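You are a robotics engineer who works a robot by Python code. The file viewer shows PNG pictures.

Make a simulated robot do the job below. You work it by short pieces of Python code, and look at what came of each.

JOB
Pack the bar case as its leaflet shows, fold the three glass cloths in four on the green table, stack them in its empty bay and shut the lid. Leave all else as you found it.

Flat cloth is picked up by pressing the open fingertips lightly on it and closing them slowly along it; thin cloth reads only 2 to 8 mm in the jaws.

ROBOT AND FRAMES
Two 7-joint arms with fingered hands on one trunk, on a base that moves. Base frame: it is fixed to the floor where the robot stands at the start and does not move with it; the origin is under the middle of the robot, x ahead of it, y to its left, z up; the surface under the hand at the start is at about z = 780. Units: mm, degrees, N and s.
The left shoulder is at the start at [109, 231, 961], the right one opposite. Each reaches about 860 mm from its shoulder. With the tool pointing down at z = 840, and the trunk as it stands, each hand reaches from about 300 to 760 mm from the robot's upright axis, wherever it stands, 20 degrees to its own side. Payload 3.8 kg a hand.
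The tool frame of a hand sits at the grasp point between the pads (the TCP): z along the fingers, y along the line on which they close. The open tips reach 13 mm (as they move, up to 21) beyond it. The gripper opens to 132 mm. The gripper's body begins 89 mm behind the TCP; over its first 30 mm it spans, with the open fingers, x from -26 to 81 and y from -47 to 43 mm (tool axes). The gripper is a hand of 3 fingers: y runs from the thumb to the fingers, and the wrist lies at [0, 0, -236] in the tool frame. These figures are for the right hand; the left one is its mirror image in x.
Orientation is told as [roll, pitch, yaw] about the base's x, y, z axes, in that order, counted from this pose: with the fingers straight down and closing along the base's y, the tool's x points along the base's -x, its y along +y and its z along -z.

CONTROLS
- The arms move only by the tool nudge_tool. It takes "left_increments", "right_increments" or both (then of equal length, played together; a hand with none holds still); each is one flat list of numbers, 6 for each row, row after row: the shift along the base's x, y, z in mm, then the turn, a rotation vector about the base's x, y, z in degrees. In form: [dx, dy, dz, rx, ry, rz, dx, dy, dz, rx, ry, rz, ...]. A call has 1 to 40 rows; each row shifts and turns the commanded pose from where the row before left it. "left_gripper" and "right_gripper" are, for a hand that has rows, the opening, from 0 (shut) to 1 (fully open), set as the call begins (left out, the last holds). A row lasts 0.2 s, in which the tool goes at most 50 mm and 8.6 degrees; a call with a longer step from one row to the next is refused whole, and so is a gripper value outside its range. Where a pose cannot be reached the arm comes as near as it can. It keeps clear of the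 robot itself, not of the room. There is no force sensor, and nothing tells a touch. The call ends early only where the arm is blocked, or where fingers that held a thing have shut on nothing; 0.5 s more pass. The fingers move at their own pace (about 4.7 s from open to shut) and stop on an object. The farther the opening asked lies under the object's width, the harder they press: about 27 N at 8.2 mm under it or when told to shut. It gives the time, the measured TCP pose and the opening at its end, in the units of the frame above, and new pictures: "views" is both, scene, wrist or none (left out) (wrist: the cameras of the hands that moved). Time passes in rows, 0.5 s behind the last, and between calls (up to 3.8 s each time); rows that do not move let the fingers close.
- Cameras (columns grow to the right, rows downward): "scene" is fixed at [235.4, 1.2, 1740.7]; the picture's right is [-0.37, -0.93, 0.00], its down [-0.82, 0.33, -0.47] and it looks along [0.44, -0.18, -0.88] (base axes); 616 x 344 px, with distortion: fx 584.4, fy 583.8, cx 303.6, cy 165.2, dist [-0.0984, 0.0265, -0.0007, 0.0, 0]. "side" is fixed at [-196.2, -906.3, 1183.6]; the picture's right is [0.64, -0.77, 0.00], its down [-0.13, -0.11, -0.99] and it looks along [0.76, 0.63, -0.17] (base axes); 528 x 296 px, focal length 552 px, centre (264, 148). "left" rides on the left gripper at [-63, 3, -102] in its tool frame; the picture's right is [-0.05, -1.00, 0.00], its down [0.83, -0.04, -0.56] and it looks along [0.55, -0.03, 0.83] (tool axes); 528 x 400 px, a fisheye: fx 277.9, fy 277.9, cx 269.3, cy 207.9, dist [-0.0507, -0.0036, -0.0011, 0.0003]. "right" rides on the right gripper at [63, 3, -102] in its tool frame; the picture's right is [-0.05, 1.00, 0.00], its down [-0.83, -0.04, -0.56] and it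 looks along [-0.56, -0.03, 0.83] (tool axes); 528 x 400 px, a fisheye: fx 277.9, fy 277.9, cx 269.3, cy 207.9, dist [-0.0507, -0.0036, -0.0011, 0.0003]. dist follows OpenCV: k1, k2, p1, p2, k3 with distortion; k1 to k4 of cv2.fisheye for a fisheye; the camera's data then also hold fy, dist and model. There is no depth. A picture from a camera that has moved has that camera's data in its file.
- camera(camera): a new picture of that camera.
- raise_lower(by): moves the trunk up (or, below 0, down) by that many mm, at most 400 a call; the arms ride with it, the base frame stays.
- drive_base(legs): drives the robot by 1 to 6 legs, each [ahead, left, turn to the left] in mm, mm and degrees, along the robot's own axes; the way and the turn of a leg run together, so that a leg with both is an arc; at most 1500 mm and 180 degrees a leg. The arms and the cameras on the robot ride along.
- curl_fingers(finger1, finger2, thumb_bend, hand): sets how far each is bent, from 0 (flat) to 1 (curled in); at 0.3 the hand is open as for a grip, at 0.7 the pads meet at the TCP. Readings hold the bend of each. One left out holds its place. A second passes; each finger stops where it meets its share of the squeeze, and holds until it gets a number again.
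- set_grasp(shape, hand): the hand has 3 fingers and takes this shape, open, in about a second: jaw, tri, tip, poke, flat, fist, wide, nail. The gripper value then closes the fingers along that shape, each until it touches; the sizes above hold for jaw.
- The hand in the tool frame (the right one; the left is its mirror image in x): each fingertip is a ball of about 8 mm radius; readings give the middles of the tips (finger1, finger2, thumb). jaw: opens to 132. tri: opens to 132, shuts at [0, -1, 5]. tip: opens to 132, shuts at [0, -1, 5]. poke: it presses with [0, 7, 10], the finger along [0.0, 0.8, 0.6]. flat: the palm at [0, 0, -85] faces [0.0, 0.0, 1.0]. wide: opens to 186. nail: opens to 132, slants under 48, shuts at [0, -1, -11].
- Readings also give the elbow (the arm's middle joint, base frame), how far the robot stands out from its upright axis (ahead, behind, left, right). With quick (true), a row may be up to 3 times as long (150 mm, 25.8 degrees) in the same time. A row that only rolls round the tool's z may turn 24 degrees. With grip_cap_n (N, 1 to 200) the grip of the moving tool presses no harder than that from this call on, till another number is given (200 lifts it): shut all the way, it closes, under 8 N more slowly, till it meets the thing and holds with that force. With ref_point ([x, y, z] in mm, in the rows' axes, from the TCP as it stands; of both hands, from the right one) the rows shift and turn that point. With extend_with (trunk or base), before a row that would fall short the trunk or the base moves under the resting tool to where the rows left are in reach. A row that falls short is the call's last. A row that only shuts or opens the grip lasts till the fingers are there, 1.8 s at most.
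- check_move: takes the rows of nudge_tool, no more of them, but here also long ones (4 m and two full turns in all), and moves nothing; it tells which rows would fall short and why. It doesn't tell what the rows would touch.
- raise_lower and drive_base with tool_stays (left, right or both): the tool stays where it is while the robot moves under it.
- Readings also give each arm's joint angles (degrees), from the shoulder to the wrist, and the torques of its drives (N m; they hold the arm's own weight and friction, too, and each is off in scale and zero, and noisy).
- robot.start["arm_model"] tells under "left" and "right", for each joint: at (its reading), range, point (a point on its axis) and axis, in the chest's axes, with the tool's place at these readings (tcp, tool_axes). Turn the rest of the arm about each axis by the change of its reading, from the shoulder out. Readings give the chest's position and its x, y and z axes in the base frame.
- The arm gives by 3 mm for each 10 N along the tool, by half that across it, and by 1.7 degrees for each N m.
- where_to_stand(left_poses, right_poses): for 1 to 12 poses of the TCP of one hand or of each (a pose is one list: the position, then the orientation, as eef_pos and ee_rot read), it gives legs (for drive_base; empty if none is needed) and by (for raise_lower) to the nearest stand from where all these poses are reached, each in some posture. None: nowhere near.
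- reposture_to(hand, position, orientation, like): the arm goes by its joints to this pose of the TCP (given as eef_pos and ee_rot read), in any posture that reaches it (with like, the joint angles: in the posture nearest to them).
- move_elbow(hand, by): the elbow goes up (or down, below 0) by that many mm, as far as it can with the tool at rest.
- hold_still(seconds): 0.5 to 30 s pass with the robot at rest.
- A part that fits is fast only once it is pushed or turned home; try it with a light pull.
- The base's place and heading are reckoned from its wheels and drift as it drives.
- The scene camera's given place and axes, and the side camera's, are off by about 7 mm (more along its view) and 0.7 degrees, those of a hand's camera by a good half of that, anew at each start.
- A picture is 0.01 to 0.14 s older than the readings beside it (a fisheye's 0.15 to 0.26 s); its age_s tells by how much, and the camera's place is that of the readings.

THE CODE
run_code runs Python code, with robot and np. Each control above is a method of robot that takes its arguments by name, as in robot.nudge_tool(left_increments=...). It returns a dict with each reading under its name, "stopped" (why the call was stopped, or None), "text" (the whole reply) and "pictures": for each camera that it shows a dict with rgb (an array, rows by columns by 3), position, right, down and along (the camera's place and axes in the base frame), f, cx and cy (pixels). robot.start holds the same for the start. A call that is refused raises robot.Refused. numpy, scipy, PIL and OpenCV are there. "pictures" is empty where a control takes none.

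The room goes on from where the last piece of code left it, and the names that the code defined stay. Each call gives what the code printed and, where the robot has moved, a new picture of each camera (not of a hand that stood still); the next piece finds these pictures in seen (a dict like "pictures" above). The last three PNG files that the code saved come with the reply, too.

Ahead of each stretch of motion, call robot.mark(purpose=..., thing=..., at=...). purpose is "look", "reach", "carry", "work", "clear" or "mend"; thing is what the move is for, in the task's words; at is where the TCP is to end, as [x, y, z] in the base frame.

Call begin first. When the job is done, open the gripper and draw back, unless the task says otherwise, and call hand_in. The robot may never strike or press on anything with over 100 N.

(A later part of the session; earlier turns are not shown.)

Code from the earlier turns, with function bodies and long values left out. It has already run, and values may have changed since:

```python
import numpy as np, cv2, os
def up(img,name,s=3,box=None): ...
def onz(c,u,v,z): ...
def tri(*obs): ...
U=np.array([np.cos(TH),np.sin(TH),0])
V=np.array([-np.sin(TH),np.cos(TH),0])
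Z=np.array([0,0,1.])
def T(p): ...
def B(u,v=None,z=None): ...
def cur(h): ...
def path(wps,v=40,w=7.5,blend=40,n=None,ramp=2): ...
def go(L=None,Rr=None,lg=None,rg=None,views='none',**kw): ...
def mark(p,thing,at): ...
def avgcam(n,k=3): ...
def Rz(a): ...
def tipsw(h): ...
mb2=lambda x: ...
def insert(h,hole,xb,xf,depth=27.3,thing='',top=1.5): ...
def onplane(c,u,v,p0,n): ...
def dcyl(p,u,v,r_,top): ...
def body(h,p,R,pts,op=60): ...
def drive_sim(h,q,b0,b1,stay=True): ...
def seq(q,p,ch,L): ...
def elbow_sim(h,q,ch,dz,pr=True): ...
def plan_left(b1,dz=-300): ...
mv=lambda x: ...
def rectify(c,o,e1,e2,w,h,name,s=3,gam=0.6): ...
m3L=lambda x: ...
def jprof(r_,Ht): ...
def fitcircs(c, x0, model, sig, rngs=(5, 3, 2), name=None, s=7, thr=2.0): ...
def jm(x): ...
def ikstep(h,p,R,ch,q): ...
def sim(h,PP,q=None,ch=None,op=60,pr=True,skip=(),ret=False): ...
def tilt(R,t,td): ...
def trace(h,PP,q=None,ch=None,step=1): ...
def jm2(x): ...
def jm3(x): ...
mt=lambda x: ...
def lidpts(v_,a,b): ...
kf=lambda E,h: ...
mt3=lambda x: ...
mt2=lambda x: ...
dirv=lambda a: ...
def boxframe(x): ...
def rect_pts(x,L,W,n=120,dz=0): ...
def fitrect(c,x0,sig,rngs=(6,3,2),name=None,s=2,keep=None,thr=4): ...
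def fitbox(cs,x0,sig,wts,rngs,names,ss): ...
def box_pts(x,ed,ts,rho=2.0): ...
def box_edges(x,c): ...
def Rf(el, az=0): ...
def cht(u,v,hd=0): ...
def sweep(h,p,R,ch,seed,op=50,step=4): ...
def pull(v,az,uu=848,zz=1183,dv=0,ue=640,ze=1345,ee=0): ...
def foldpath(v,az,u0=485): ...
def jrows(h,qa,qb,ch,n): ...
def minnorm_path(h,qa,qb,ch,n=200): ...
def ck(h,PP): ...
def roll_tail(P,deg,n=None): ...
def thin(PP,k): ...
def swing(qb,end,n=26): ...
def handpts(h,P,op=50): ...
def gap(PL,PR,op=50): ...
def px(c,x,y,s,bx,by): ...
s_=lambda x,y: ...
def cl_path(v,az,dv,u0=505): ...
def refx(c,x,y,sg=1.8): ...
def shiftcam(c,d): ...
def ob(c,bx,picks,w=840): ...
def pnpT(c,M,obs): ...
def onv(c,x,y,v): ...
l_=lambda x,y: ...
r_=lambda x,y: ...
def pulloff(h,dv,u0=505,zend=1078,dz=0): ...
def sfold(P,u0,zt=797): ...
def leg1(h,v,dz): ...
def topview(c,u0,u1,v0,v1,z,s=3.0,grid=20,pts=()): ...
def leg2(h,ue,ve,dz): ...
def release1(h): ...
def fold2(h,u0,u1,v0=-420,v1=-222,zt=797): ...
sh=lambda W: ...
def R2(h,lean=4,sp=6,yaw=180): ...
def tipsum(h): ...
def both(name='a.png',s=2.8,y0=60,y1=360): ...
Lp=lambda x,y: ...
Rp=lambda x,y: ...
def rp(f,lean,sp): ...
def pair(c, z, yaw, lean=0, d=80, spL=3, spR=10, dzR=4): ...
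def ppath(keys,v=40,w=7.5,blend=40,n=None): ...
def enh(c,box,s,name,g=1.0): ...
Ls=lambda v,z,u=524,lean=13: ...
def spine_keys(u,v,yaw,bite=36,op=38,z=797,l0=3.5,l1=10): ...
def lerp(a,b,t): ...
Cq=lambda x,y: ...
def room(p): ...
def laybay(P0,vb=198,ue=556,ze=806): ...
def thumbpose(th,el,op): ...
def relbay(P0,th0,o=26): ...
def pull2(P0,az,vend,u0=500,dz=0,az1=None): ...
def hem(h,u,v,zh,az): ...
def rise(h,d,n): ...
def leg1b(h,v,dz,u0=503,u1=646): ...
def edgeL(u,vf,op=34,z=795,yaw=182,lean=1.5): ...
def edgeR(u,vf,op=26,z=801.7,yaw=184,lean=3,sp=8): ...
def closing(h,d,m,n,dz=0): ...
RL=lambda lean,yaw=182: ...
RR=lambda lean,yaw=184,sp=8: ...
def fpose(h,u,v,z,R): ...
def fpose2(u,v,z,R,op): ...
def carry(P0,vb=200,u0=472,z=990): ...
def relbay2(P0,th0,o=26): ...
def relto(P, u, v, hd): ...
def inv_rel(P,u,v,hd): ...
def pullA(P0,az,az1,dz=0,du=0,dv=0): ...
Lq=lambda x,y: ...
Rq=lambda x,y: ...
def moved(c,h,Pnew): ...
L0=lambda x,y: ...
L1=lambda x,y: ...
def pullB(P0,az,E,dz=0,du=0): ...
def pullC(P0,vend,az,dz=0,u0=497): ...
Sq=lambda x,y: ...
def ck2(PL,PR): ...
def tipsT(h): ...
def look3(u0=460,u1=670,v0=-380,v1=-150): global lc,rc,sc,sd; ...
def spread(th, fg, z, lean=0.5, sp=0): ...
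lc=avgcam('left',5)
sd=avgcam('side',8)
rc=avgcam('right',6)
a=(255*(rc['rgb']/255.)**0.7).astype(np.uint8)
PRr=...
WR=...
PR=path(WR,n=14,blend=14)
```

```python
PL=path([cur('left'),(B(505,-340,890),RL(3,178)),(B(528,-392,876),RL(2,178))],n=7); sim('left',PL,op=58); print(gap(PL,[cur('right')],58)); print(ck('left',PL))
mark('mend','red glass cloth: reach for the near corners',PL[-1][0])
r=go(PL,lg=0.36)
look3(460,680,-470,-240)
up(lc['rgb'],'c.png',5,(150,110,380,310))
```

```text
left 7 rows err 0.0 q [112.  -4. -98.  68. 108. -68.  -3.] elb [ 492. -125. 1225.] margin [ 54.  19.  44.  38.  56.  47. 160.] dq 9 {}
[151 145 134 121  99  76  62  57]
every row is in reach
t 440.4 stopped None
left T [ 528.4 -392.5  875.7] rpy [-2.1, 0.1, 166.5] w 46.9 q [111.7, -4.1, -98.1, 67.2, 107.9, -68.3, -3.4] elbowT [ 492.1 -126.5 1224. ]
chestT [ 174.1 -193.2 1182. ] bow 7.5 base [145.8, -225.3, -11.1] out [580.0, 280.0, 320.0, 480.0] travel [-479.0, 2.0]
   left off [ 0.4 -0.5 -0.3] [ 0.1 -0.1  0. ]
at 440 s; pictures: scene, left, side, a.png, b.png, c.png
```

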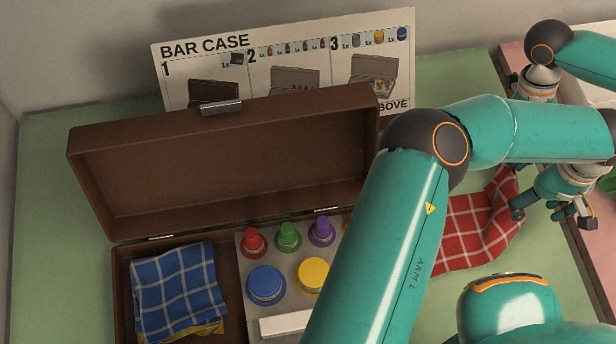

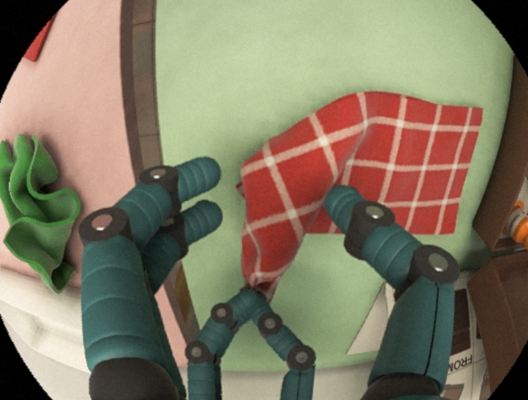

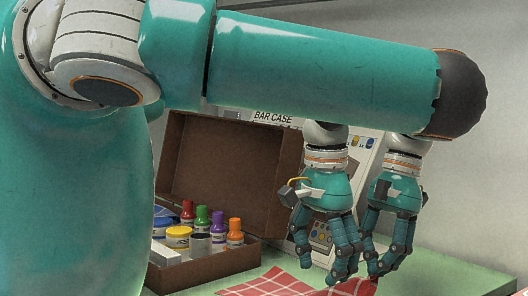

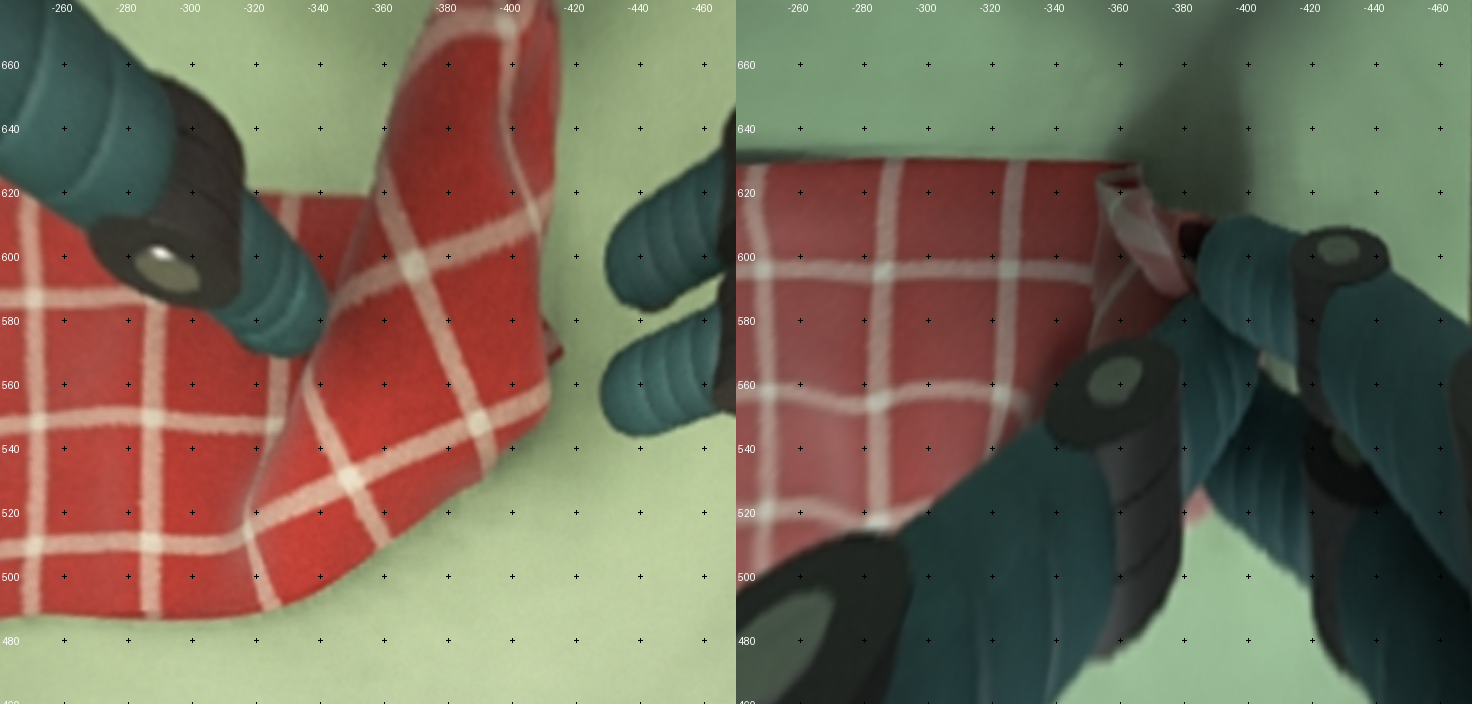

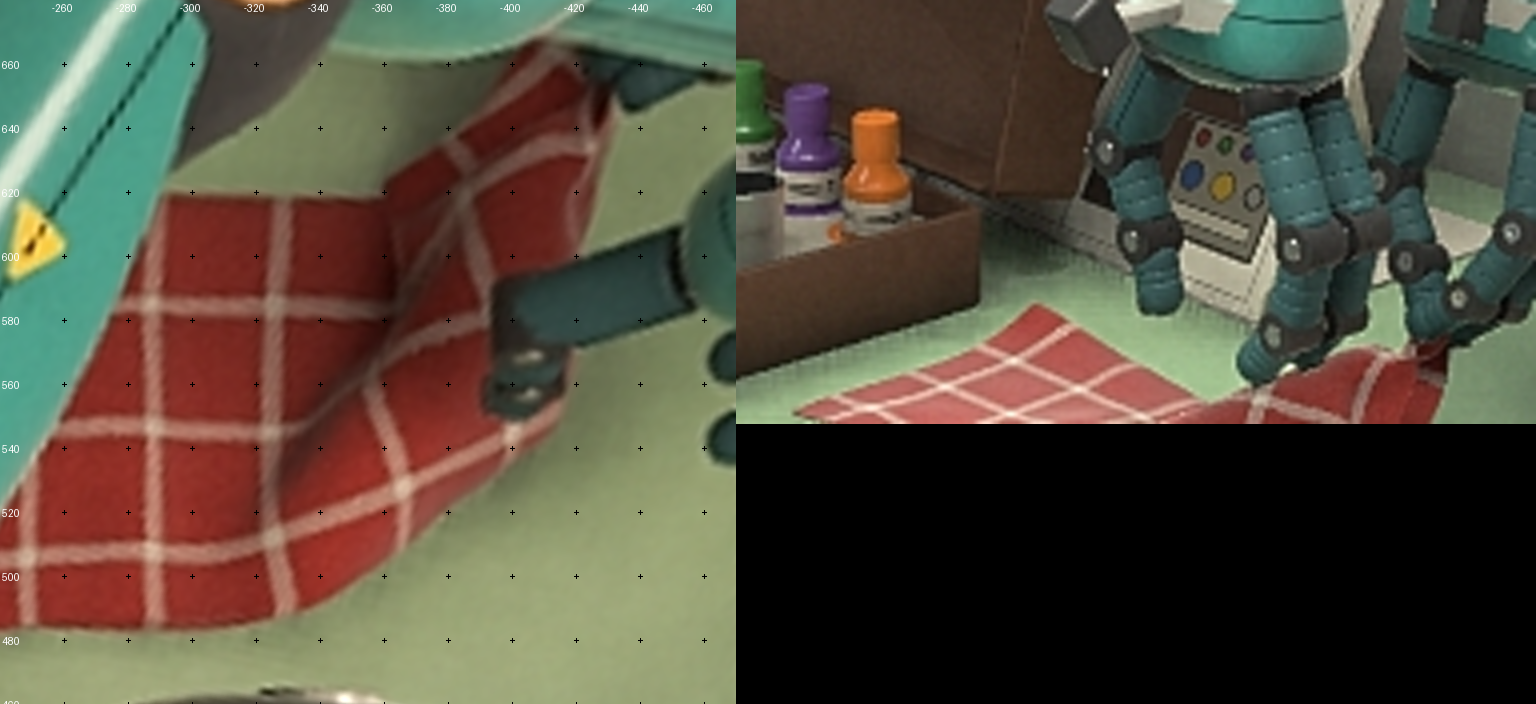

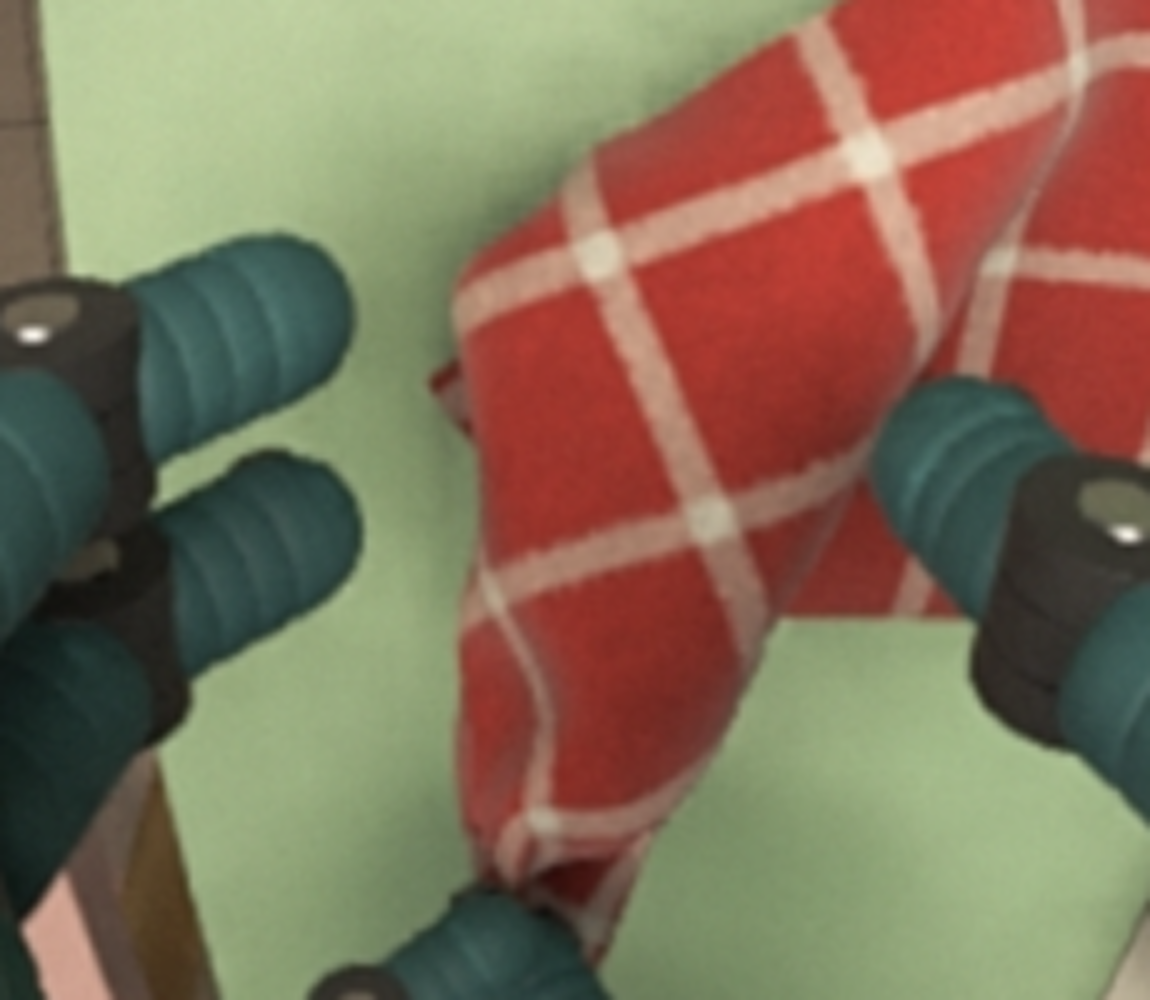

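```python
sc=avgcam('scene',8); lc=avgcam('left',5); sd=avgcam('side',8)
up(sc['rgb'],'a.png',11,(440,155,545,275)); up(sd['rgb'],'b.png',14,(300,250,400,296))
a=(255*(lc['rgb']/255.)**0.7).astype(np.uint8); up(a,'c.png',14,(215,140,295,225))
```

```text
at 440 s; pictures: a.png, b.png, c.png
```

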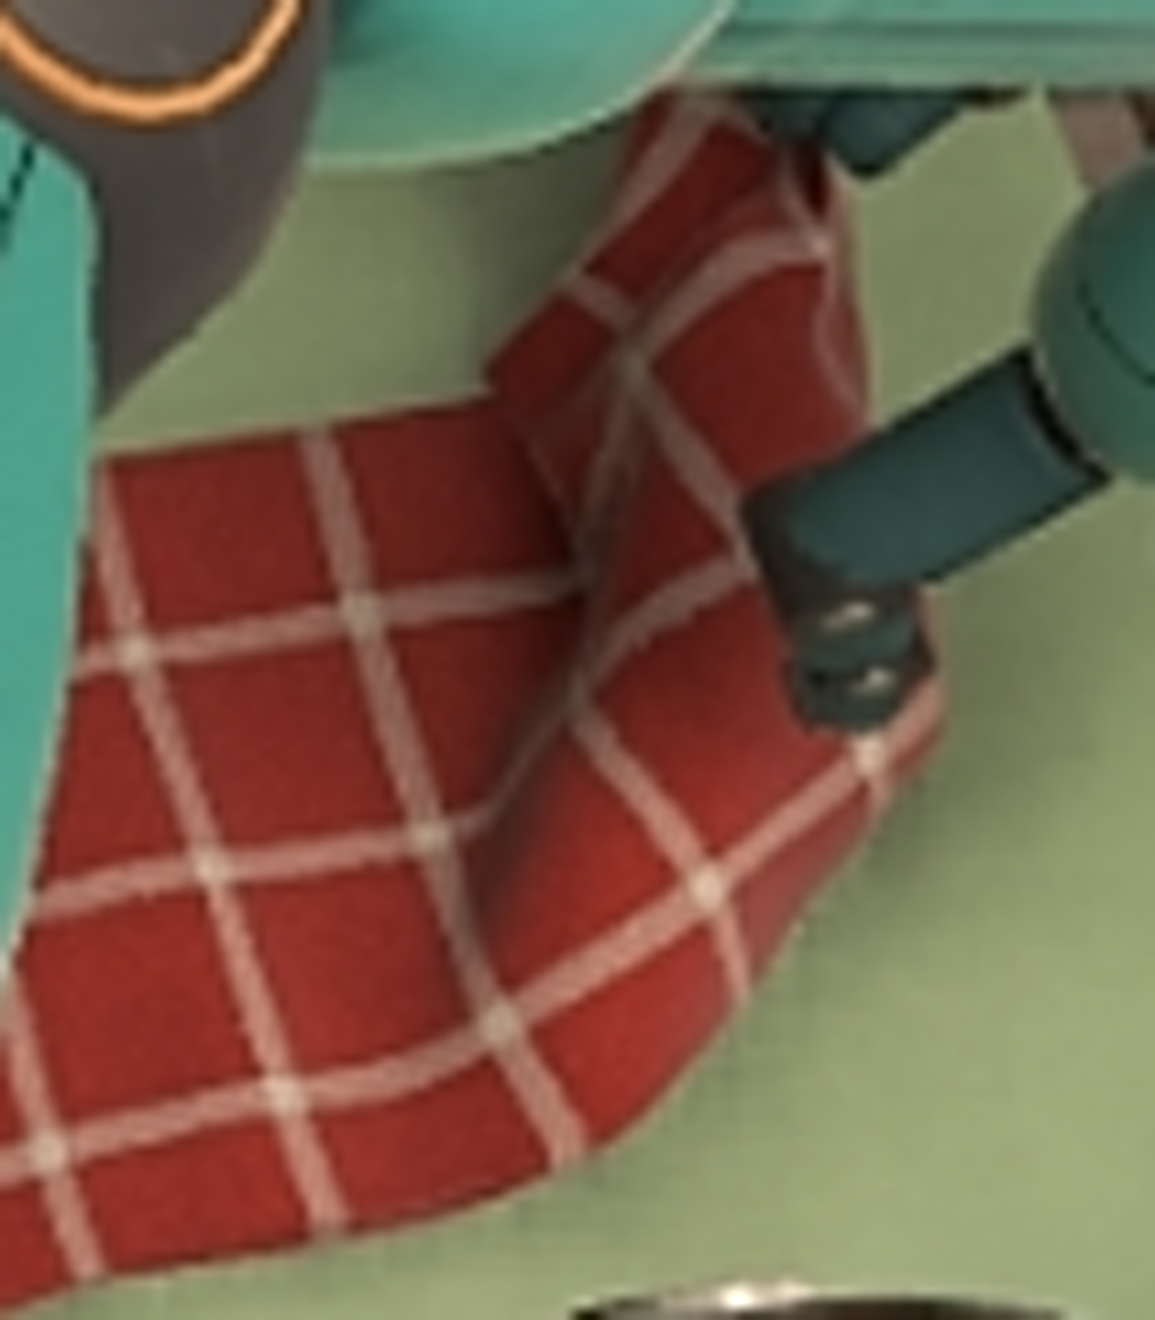

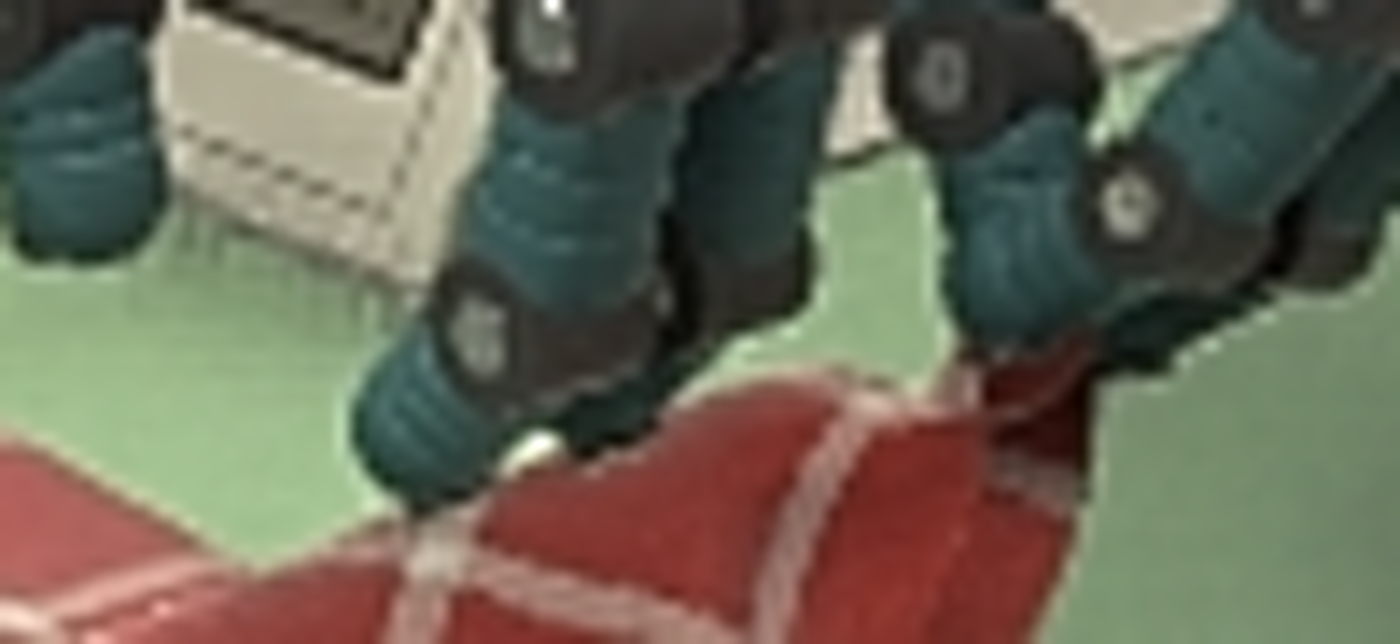

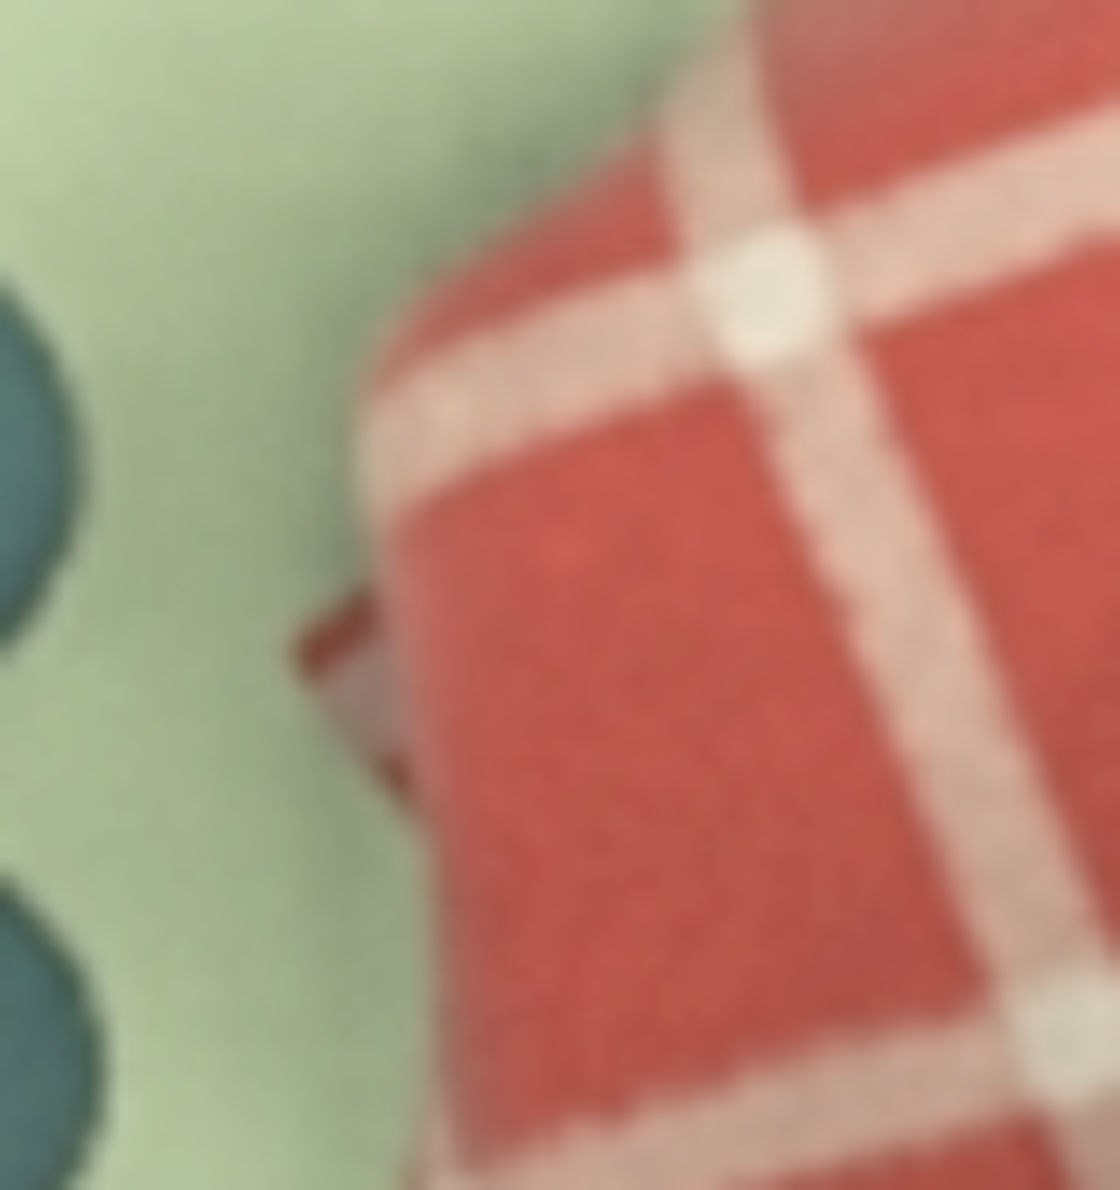

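```python
L5=lambda x,y: px(lc,x,y,5,150,110); S11=lambda x,y: px(sc,x,y,11,440,155); D14=lambda x,y: px(sd,x,y,14,300,250)
for k,o in {'4x1':(L5(1078,65),S11(497,1025)),'5x1':(L5(868,155),S11(706,888)),'6x1':(L5(598,255),S11(866,755)),'6x2':(L5(712,520),D14(437,555)),'5x2':(L5(930,330),S11(575,705)),'7x3':(L5(543,822),S11(820,243),D14(865,405)),'4x2':(L5(997,262),S11(430,835))}.items():
    X,e_=tri(*o); print(k,T(X).round(0),e_)
for z in(783,790,800): print(z,T(onz(*px(lc,290,660,14,215,140),z)).round(0),T(onz(*L5(455,310),z+15)).round(0),T(onz(*L5(488,590),z+35)).round(0))
```

```text
4x1 [ 510. -322.  794.] [0.6, 0.6]
5x1 [ 521. -356.  809.] [0.6, 0.6]
6x1 [ 538. -390.  805.] [0.3, 0.3]
6x2 [ 566. -375.  828.] [0.7, 0.7]
5x2 [ 551. -344.  810.] [3.1, 3.1]
7x3 [ 611. -397.  841.] [0.9, 0.6, 1.1]
4x2 [ 547. -326.  784.] [1.0, 1.0]
783 [ 572. -416.  783.] [ 551. -411.  798.] [ 586. -406.  818.]
790 [ 568. -416.  790.] [ 547. -410.  805.] [ 581. -406.  825.]
800 [ 562. -415.  800.] [ 542. -410.  815.] [ 573. -405.  835.]
at 440 s; pictures: none, as the robot has not moved
```

```python
a,o0,y0=spread((543,-386),(555,-431),791.0,lean=1.5,sp=0); print(o0,y0,T(a[0]))
PRt=(B(632,-404,840),RR(3,184,16))
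PL=path([cur('left'),(a[0]+Z*55-U*5,a[1]),(a[0]+Z*30,a[1])],n=5); PR=path([cur('right'),lerp(cur('right'),PRt,0.3)],n=5)
print(gap(PL+[a],PR+[PRt],34)); sim('left',PL+[a],op=32); print(ck2(PL+[a],PR+[PRt])[:60])
```

```text
29.57252408878007 194.93141717813756 [ 549.2 -409.1  796.8]
[56 53 48 40 34 31 29]
left 6 rows err 0.0 q [ 101.  -14. -103.   48.  106.  -66.    4.] elb [ 470. -153. 1153.] margin [ 59.   9.  44.  46.  55.  47. 166.] dq 5 {'table': (1, 'fing', 6)}
every row is in reach
left fingertips at the last pose, as n
at 440 s; pictures: scene, side
```

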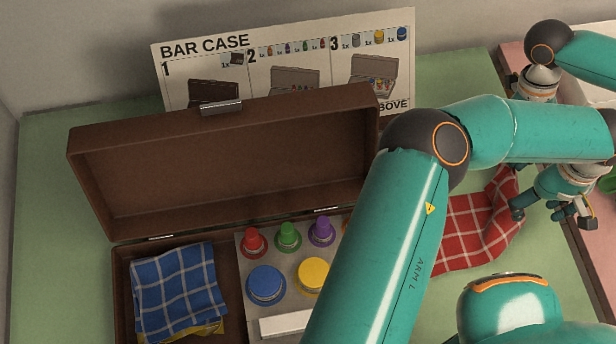

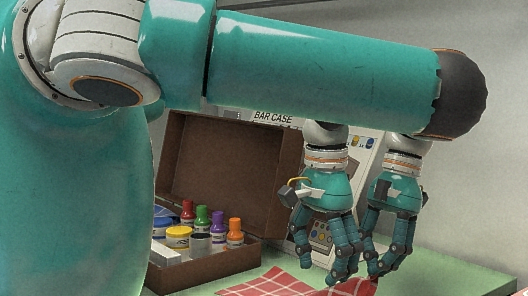

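```python
mark('mend','red glass cloth: pinch the near corner, both layers',a[0])
r=go(PL,PR,lg=0.23)
print(np.round(tipsT('left'),1))
lc=avgcam('left'); rc=avgcam('right'); both('c.png',2.8,80,380)
topview(lc,490,640,-460,-320,795,s=6,pts=[t[:2] for t in tipsT('left')]).save('a.png')
```

```text
t 441.8 stopped None
left T [ 549.1 -409.5  827.3] rpy [-1.3, 0.2, -176.6] w 29.7 q [105.2, -11.2, -100.8, 52.6, 107.2, -67.3, 5.7] elbowT [ 477. -148. 1177.]
right T [ 639.1 -401.5  852.4] rpy [-3.0, -16.8, 172.6] w 0.0 q [74.3, 51.3, -72.1, 82.5, 95.9, -89.9, 131.7] elbowT [ 486.7 -600.9 1137.1]
chestT [ 174.1 -193.2 1182. ] bow 7.5 base [145.8, -225.3, -11.1] out [580.0, 280.0, 320.0, 480.0] travel [-479.0, 2.0]
   left off [-0.1 -0.3  0.5] [-0.2 -0.2 -0. ]
   right off [ 0.3 -0.5  0.1] [-0.   0.2 -0.2]
[[ 543.  -434.8  820.7]
 [ 567.4 -429.6  821.8]
 [ 542.3 -386.   823.9]]
at 442 s; pictures: scene, right, left, side, c.png, a.png
```

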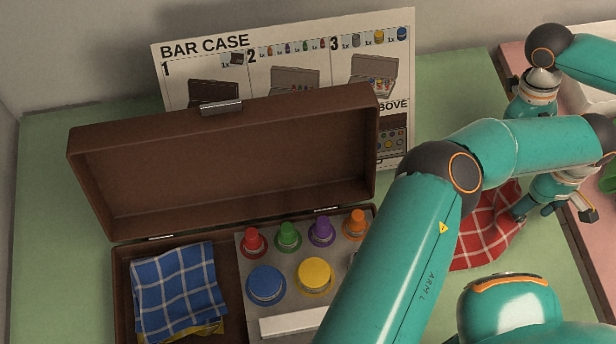

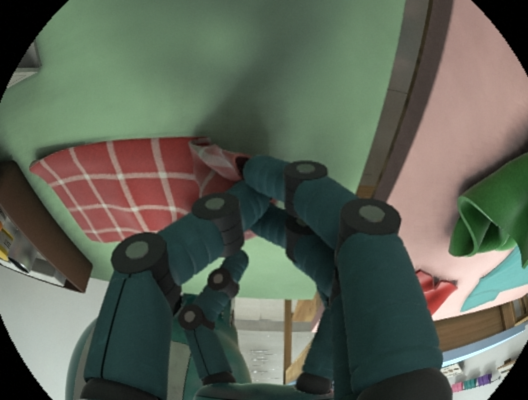

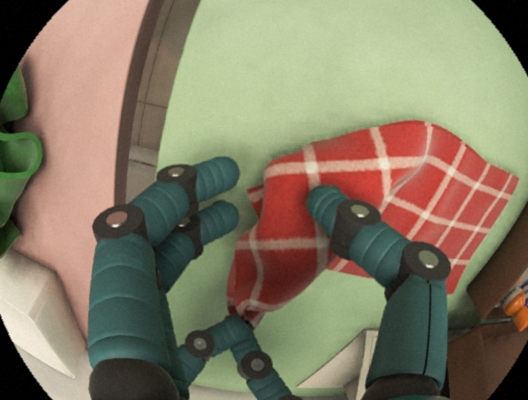

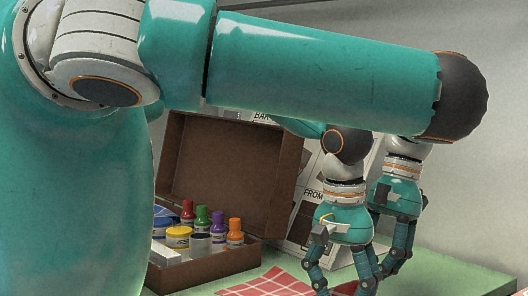

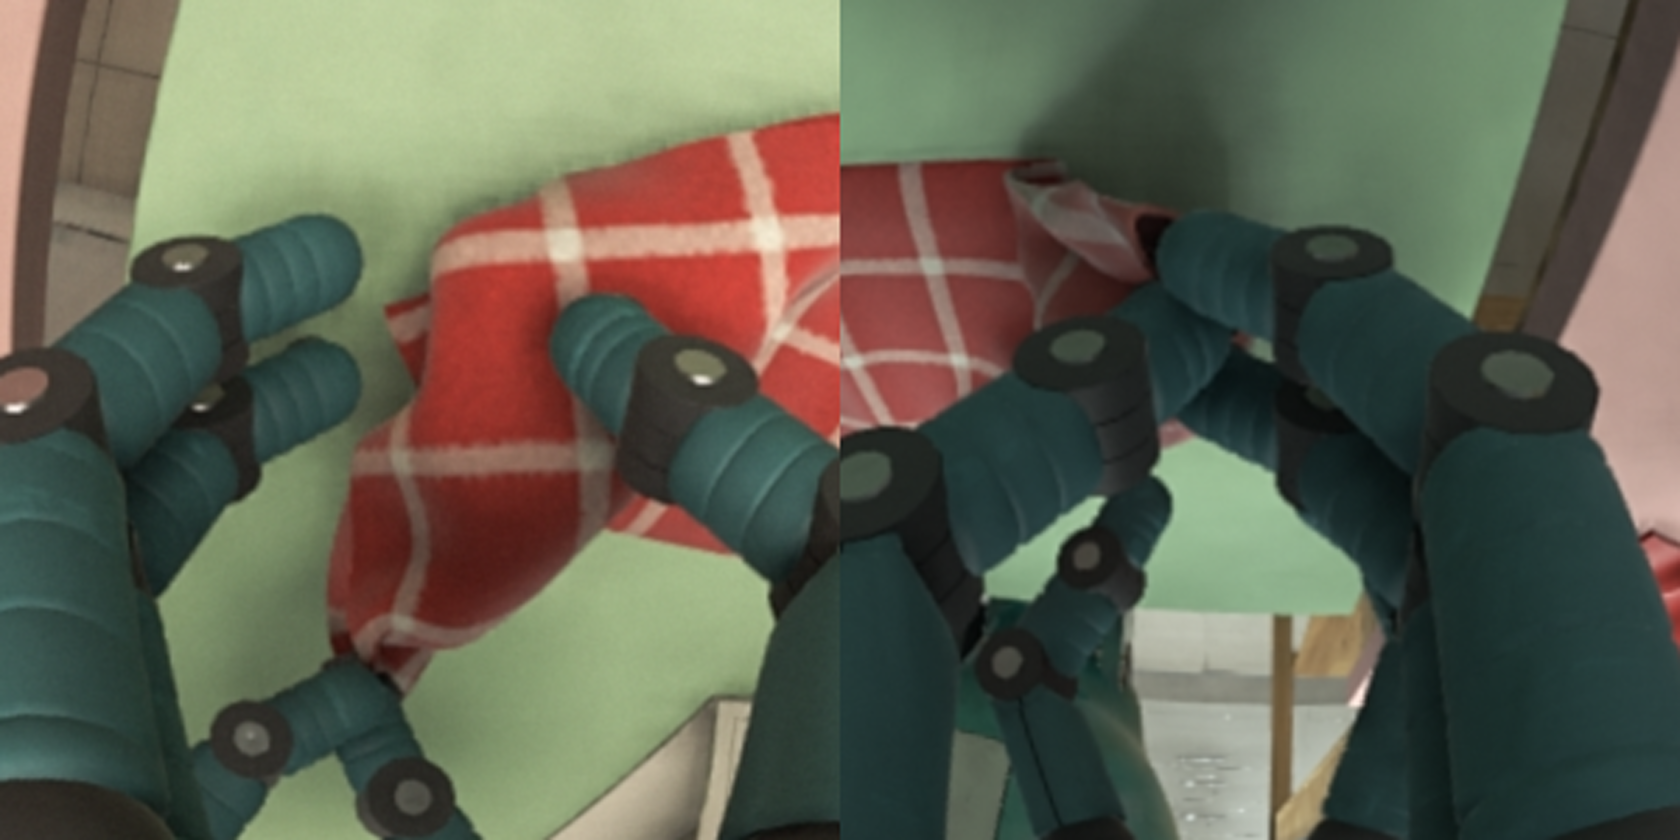

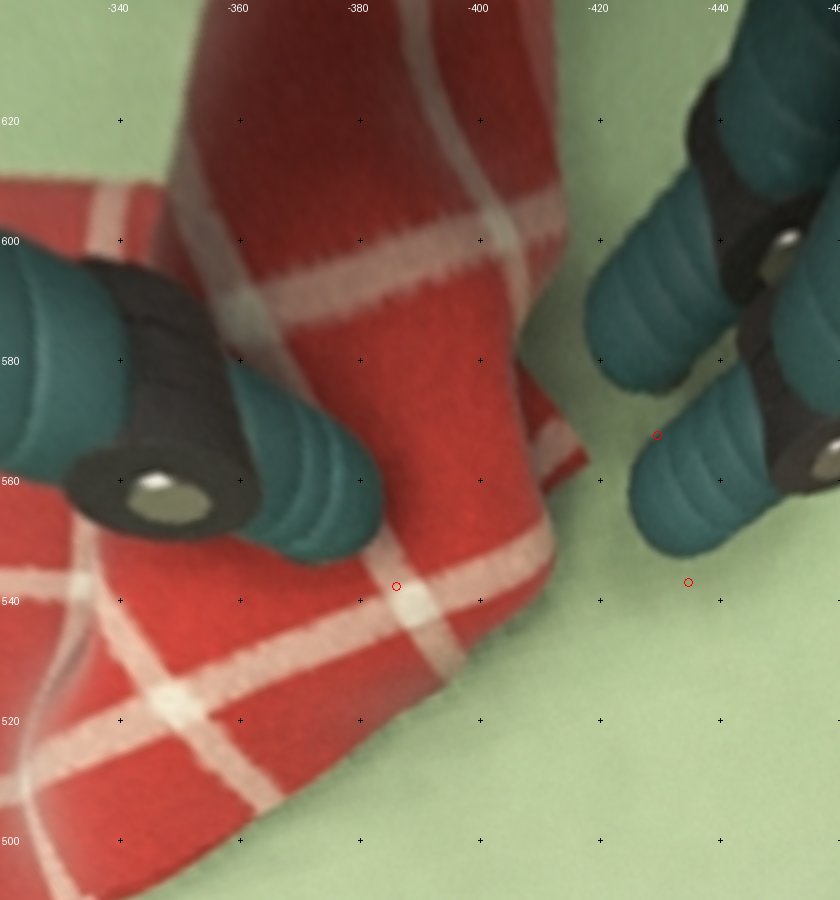

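```python
a,o0,y0=spread((547,-384),(559,-429),790.3,lean=1.5,sp=0); e=Rz(y0-180)@V
PL=path([cur('left'),a],n=4); PR=path([cur('right'),(B(633,-403,840),RR(3,184,16))],n=4)
r=go(PL,PR); print(np.round(tipsT('left'),1))
lc=avgcam('left'); rc=avgcam('right'); both('c.png',2.8,80,380)
```

```text
t 443.0 stopped None
left T [ 553.4 -406.6  796.3] rpy [-1.5, -0.2, -176.6] w 29.4 q [101.6, -13.9, -103.6, 47.3, 107.5, -65.8, 2.5] elbowT [ 470.8 -152.2 1154. ]
right T [ 633.3 -403.4  839.2] rpy [-3.4, -15.8, 173.5] w 0.0 q [72.7, 52.0, -72.3, 84.5, 94.5, -87.8, 131.5] elbowT [ 481.7 -607.1 1130.9]
chestT [ 174.2 -193.1 1181.9] bow 7.5 base [145.8, -225.3, -11.1] out [570.0, 280.0, 320.0, 480.0] travel [-479.0, 2.0]
   left off [0.2 0.5 0.2] [-0.   0.2 -0. ]
   right off [ 0.3 -0.4 -0.8] [ 0.2 -0.2  0.1]
[[ 547.3 -432.   789.7]
 [ 571.7 -426.8  790.6]
 [ 546.6 -383.2  792.9]]
at 443 s; pictures: scene, right, left, side, c.png
```

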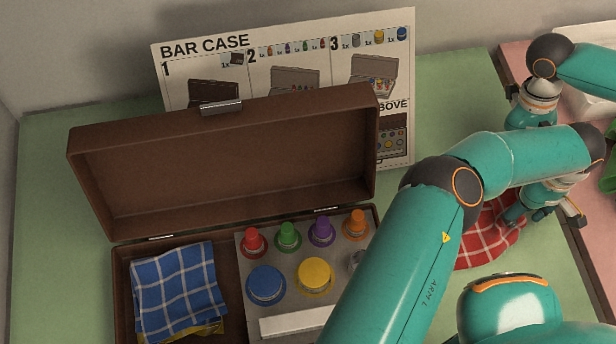

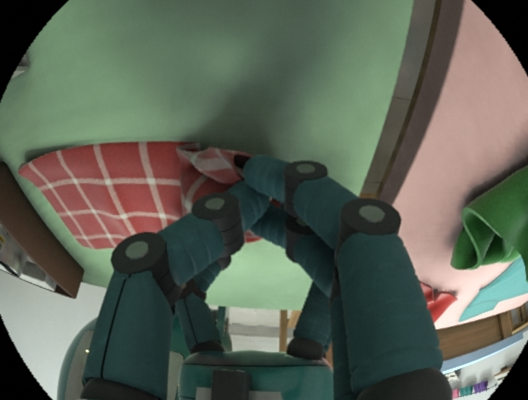

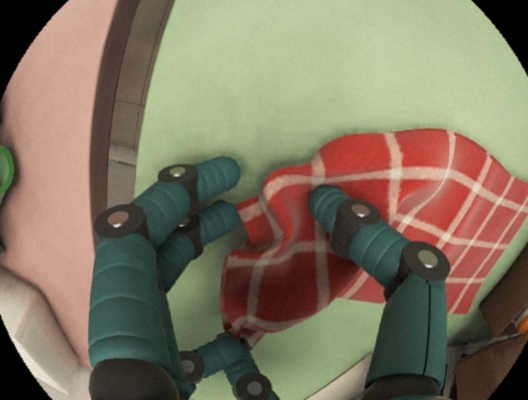

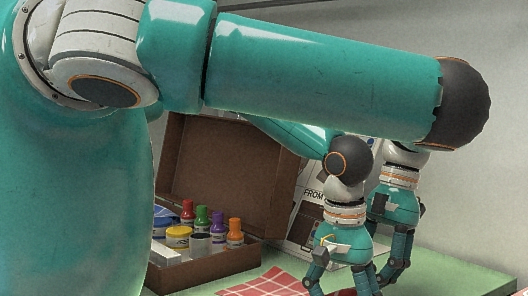

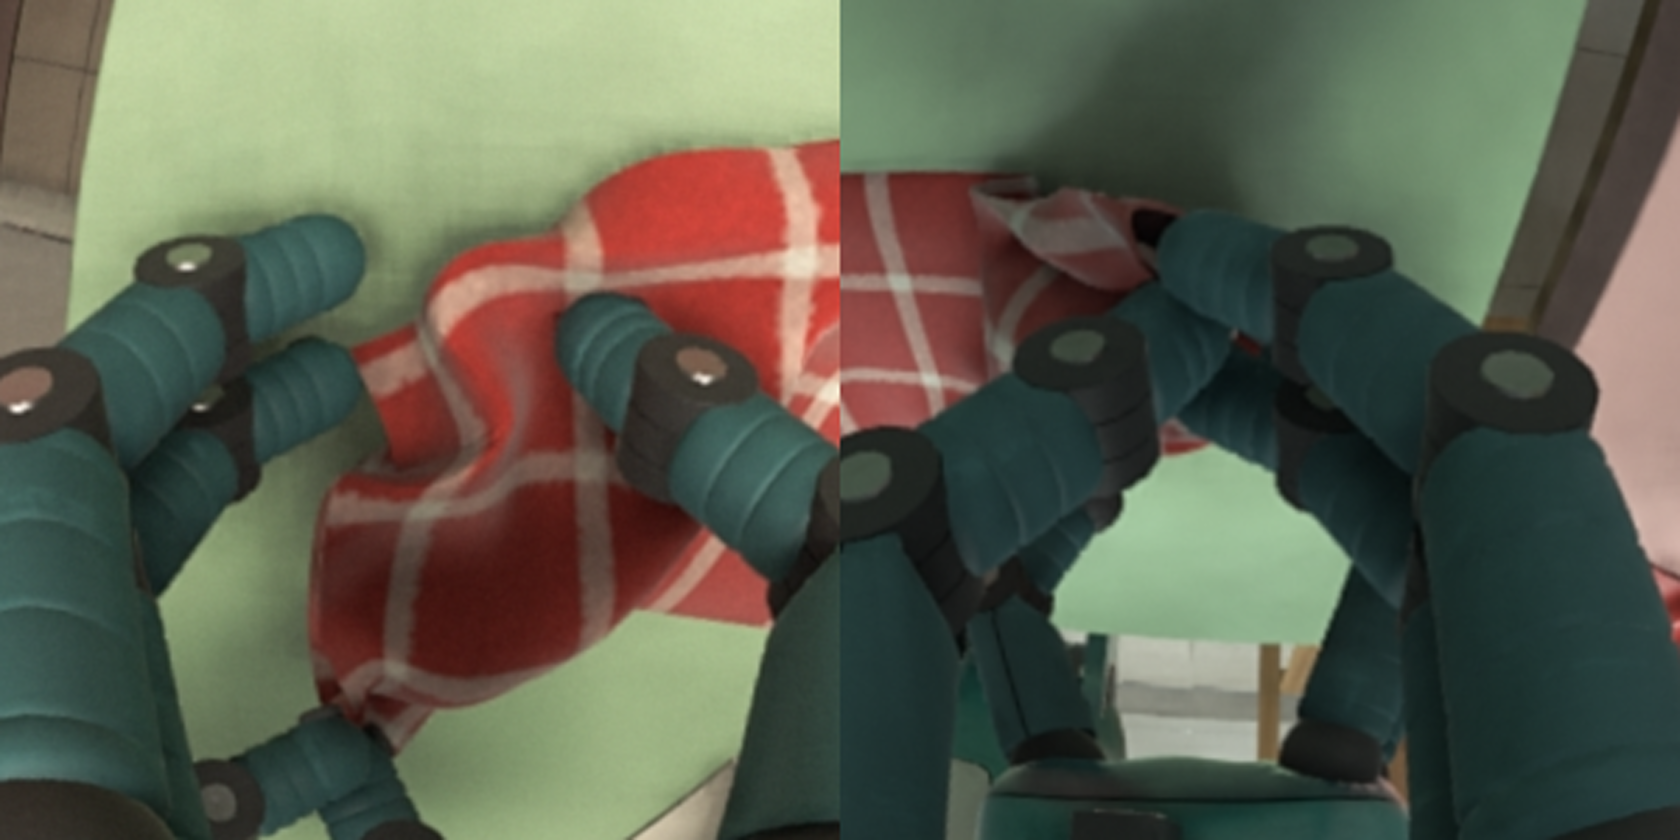

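```python
r=go(closing('left',e*13,5,8,-0.3),lg=0,grip_cap_n=22); print(tipsum('left'))
lc0=avgcam('left')
PL=path([cur('left'),(B(546,-396,815),RL(2,192)),(B(538,-399,832),RL(2,189))],n=4); PR=path([cur('right'),(B(626,-406,850),RR(3,184,14))],n=4)
print(gap(PL,PR,0))
r=go(PL,PR); print(tipsum('left')); print(tipsum('right'))
look3(460,680,-470,-240)
up(np.hstack([lc0['rgb'][100:340,150:400],lc['rgb'][100:340,150:400]]),'b.png',3.4)
```

```text
t 448.7 stopped None
left T [ 549.7 -394.6  797.2] rpy [-1.5, -0.2, -176.6] w 0.0 q [102.3, -10.6, -103.9, 53.5, 106.5, -64.3, 5.5] elbowT [ 481.7 -140.  1162.2]
chestT [ 174.1 -193.1 1181.9] bow 7.5 base [145.8, -225.3, -11.1] out [570.0, 280.0, 320.0, 480.0] travel [-479.0, 2.0]
   left off [-0.3 -0.6  1.2] [0. 0. 0.]
([[-11.9, 4.7, 7.3], [11.8, 6.2, 6.0], [-0.4, -9.8, 4.8]], [14.3, 3.9, 4.8, -1.8, -0.1, 0.0, -0.2])
[33 30 26 25 26]
t 450.0 stopped None
left T [ 537.6 -398.5  830.9] rpy [-1.9, 0.1, 177.6] w 0.0 q [107.5, -8.6, -102.1, 59.4, 108.1, -65.5, 3.6] elbowT [ 484.5 -139.2 1191. ]
right T [ 625.7 -406.1  850.5] rpy [-2.9, -14.1, 173.4] w 0.0 q [72.8, 54.9, -71.7, 90.0, 93.7, -87.3, 134.4] elbowT [ 475.  -619.8 1137.8]
chestT [ 174.9 -193.  1181.7] bow 7.7 base [145.8, -225.3, -11.1] out [550.0, 280.0, 320.0, 500.0] travel [-479.0, 2.0]
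   left off [-0.4  0.5 -1.1] [-0.1 -0.1  0.1]
   right off [-0.3 -0.1  0.5] [-0.2  0.1  0.2]
([[-11.9, 4.7, 7.3], [11.8, 6.2, 6.0], [-0.4, -9.8, 4.8]], [14.6, 5.2, 6.2, -2.1, 0.0, -0.2, -0.2])
([[11.4, 2.7, 6.2], [-11.7, 2.7, 5.2], [0.0, -3.9, 5.3]], [18.6, 5.8, 6.1, 0.6, 0.3, -0.1, -0.0])
at 450 s; pictures: scene, right, left, side, a.png, c.png, b.png
```

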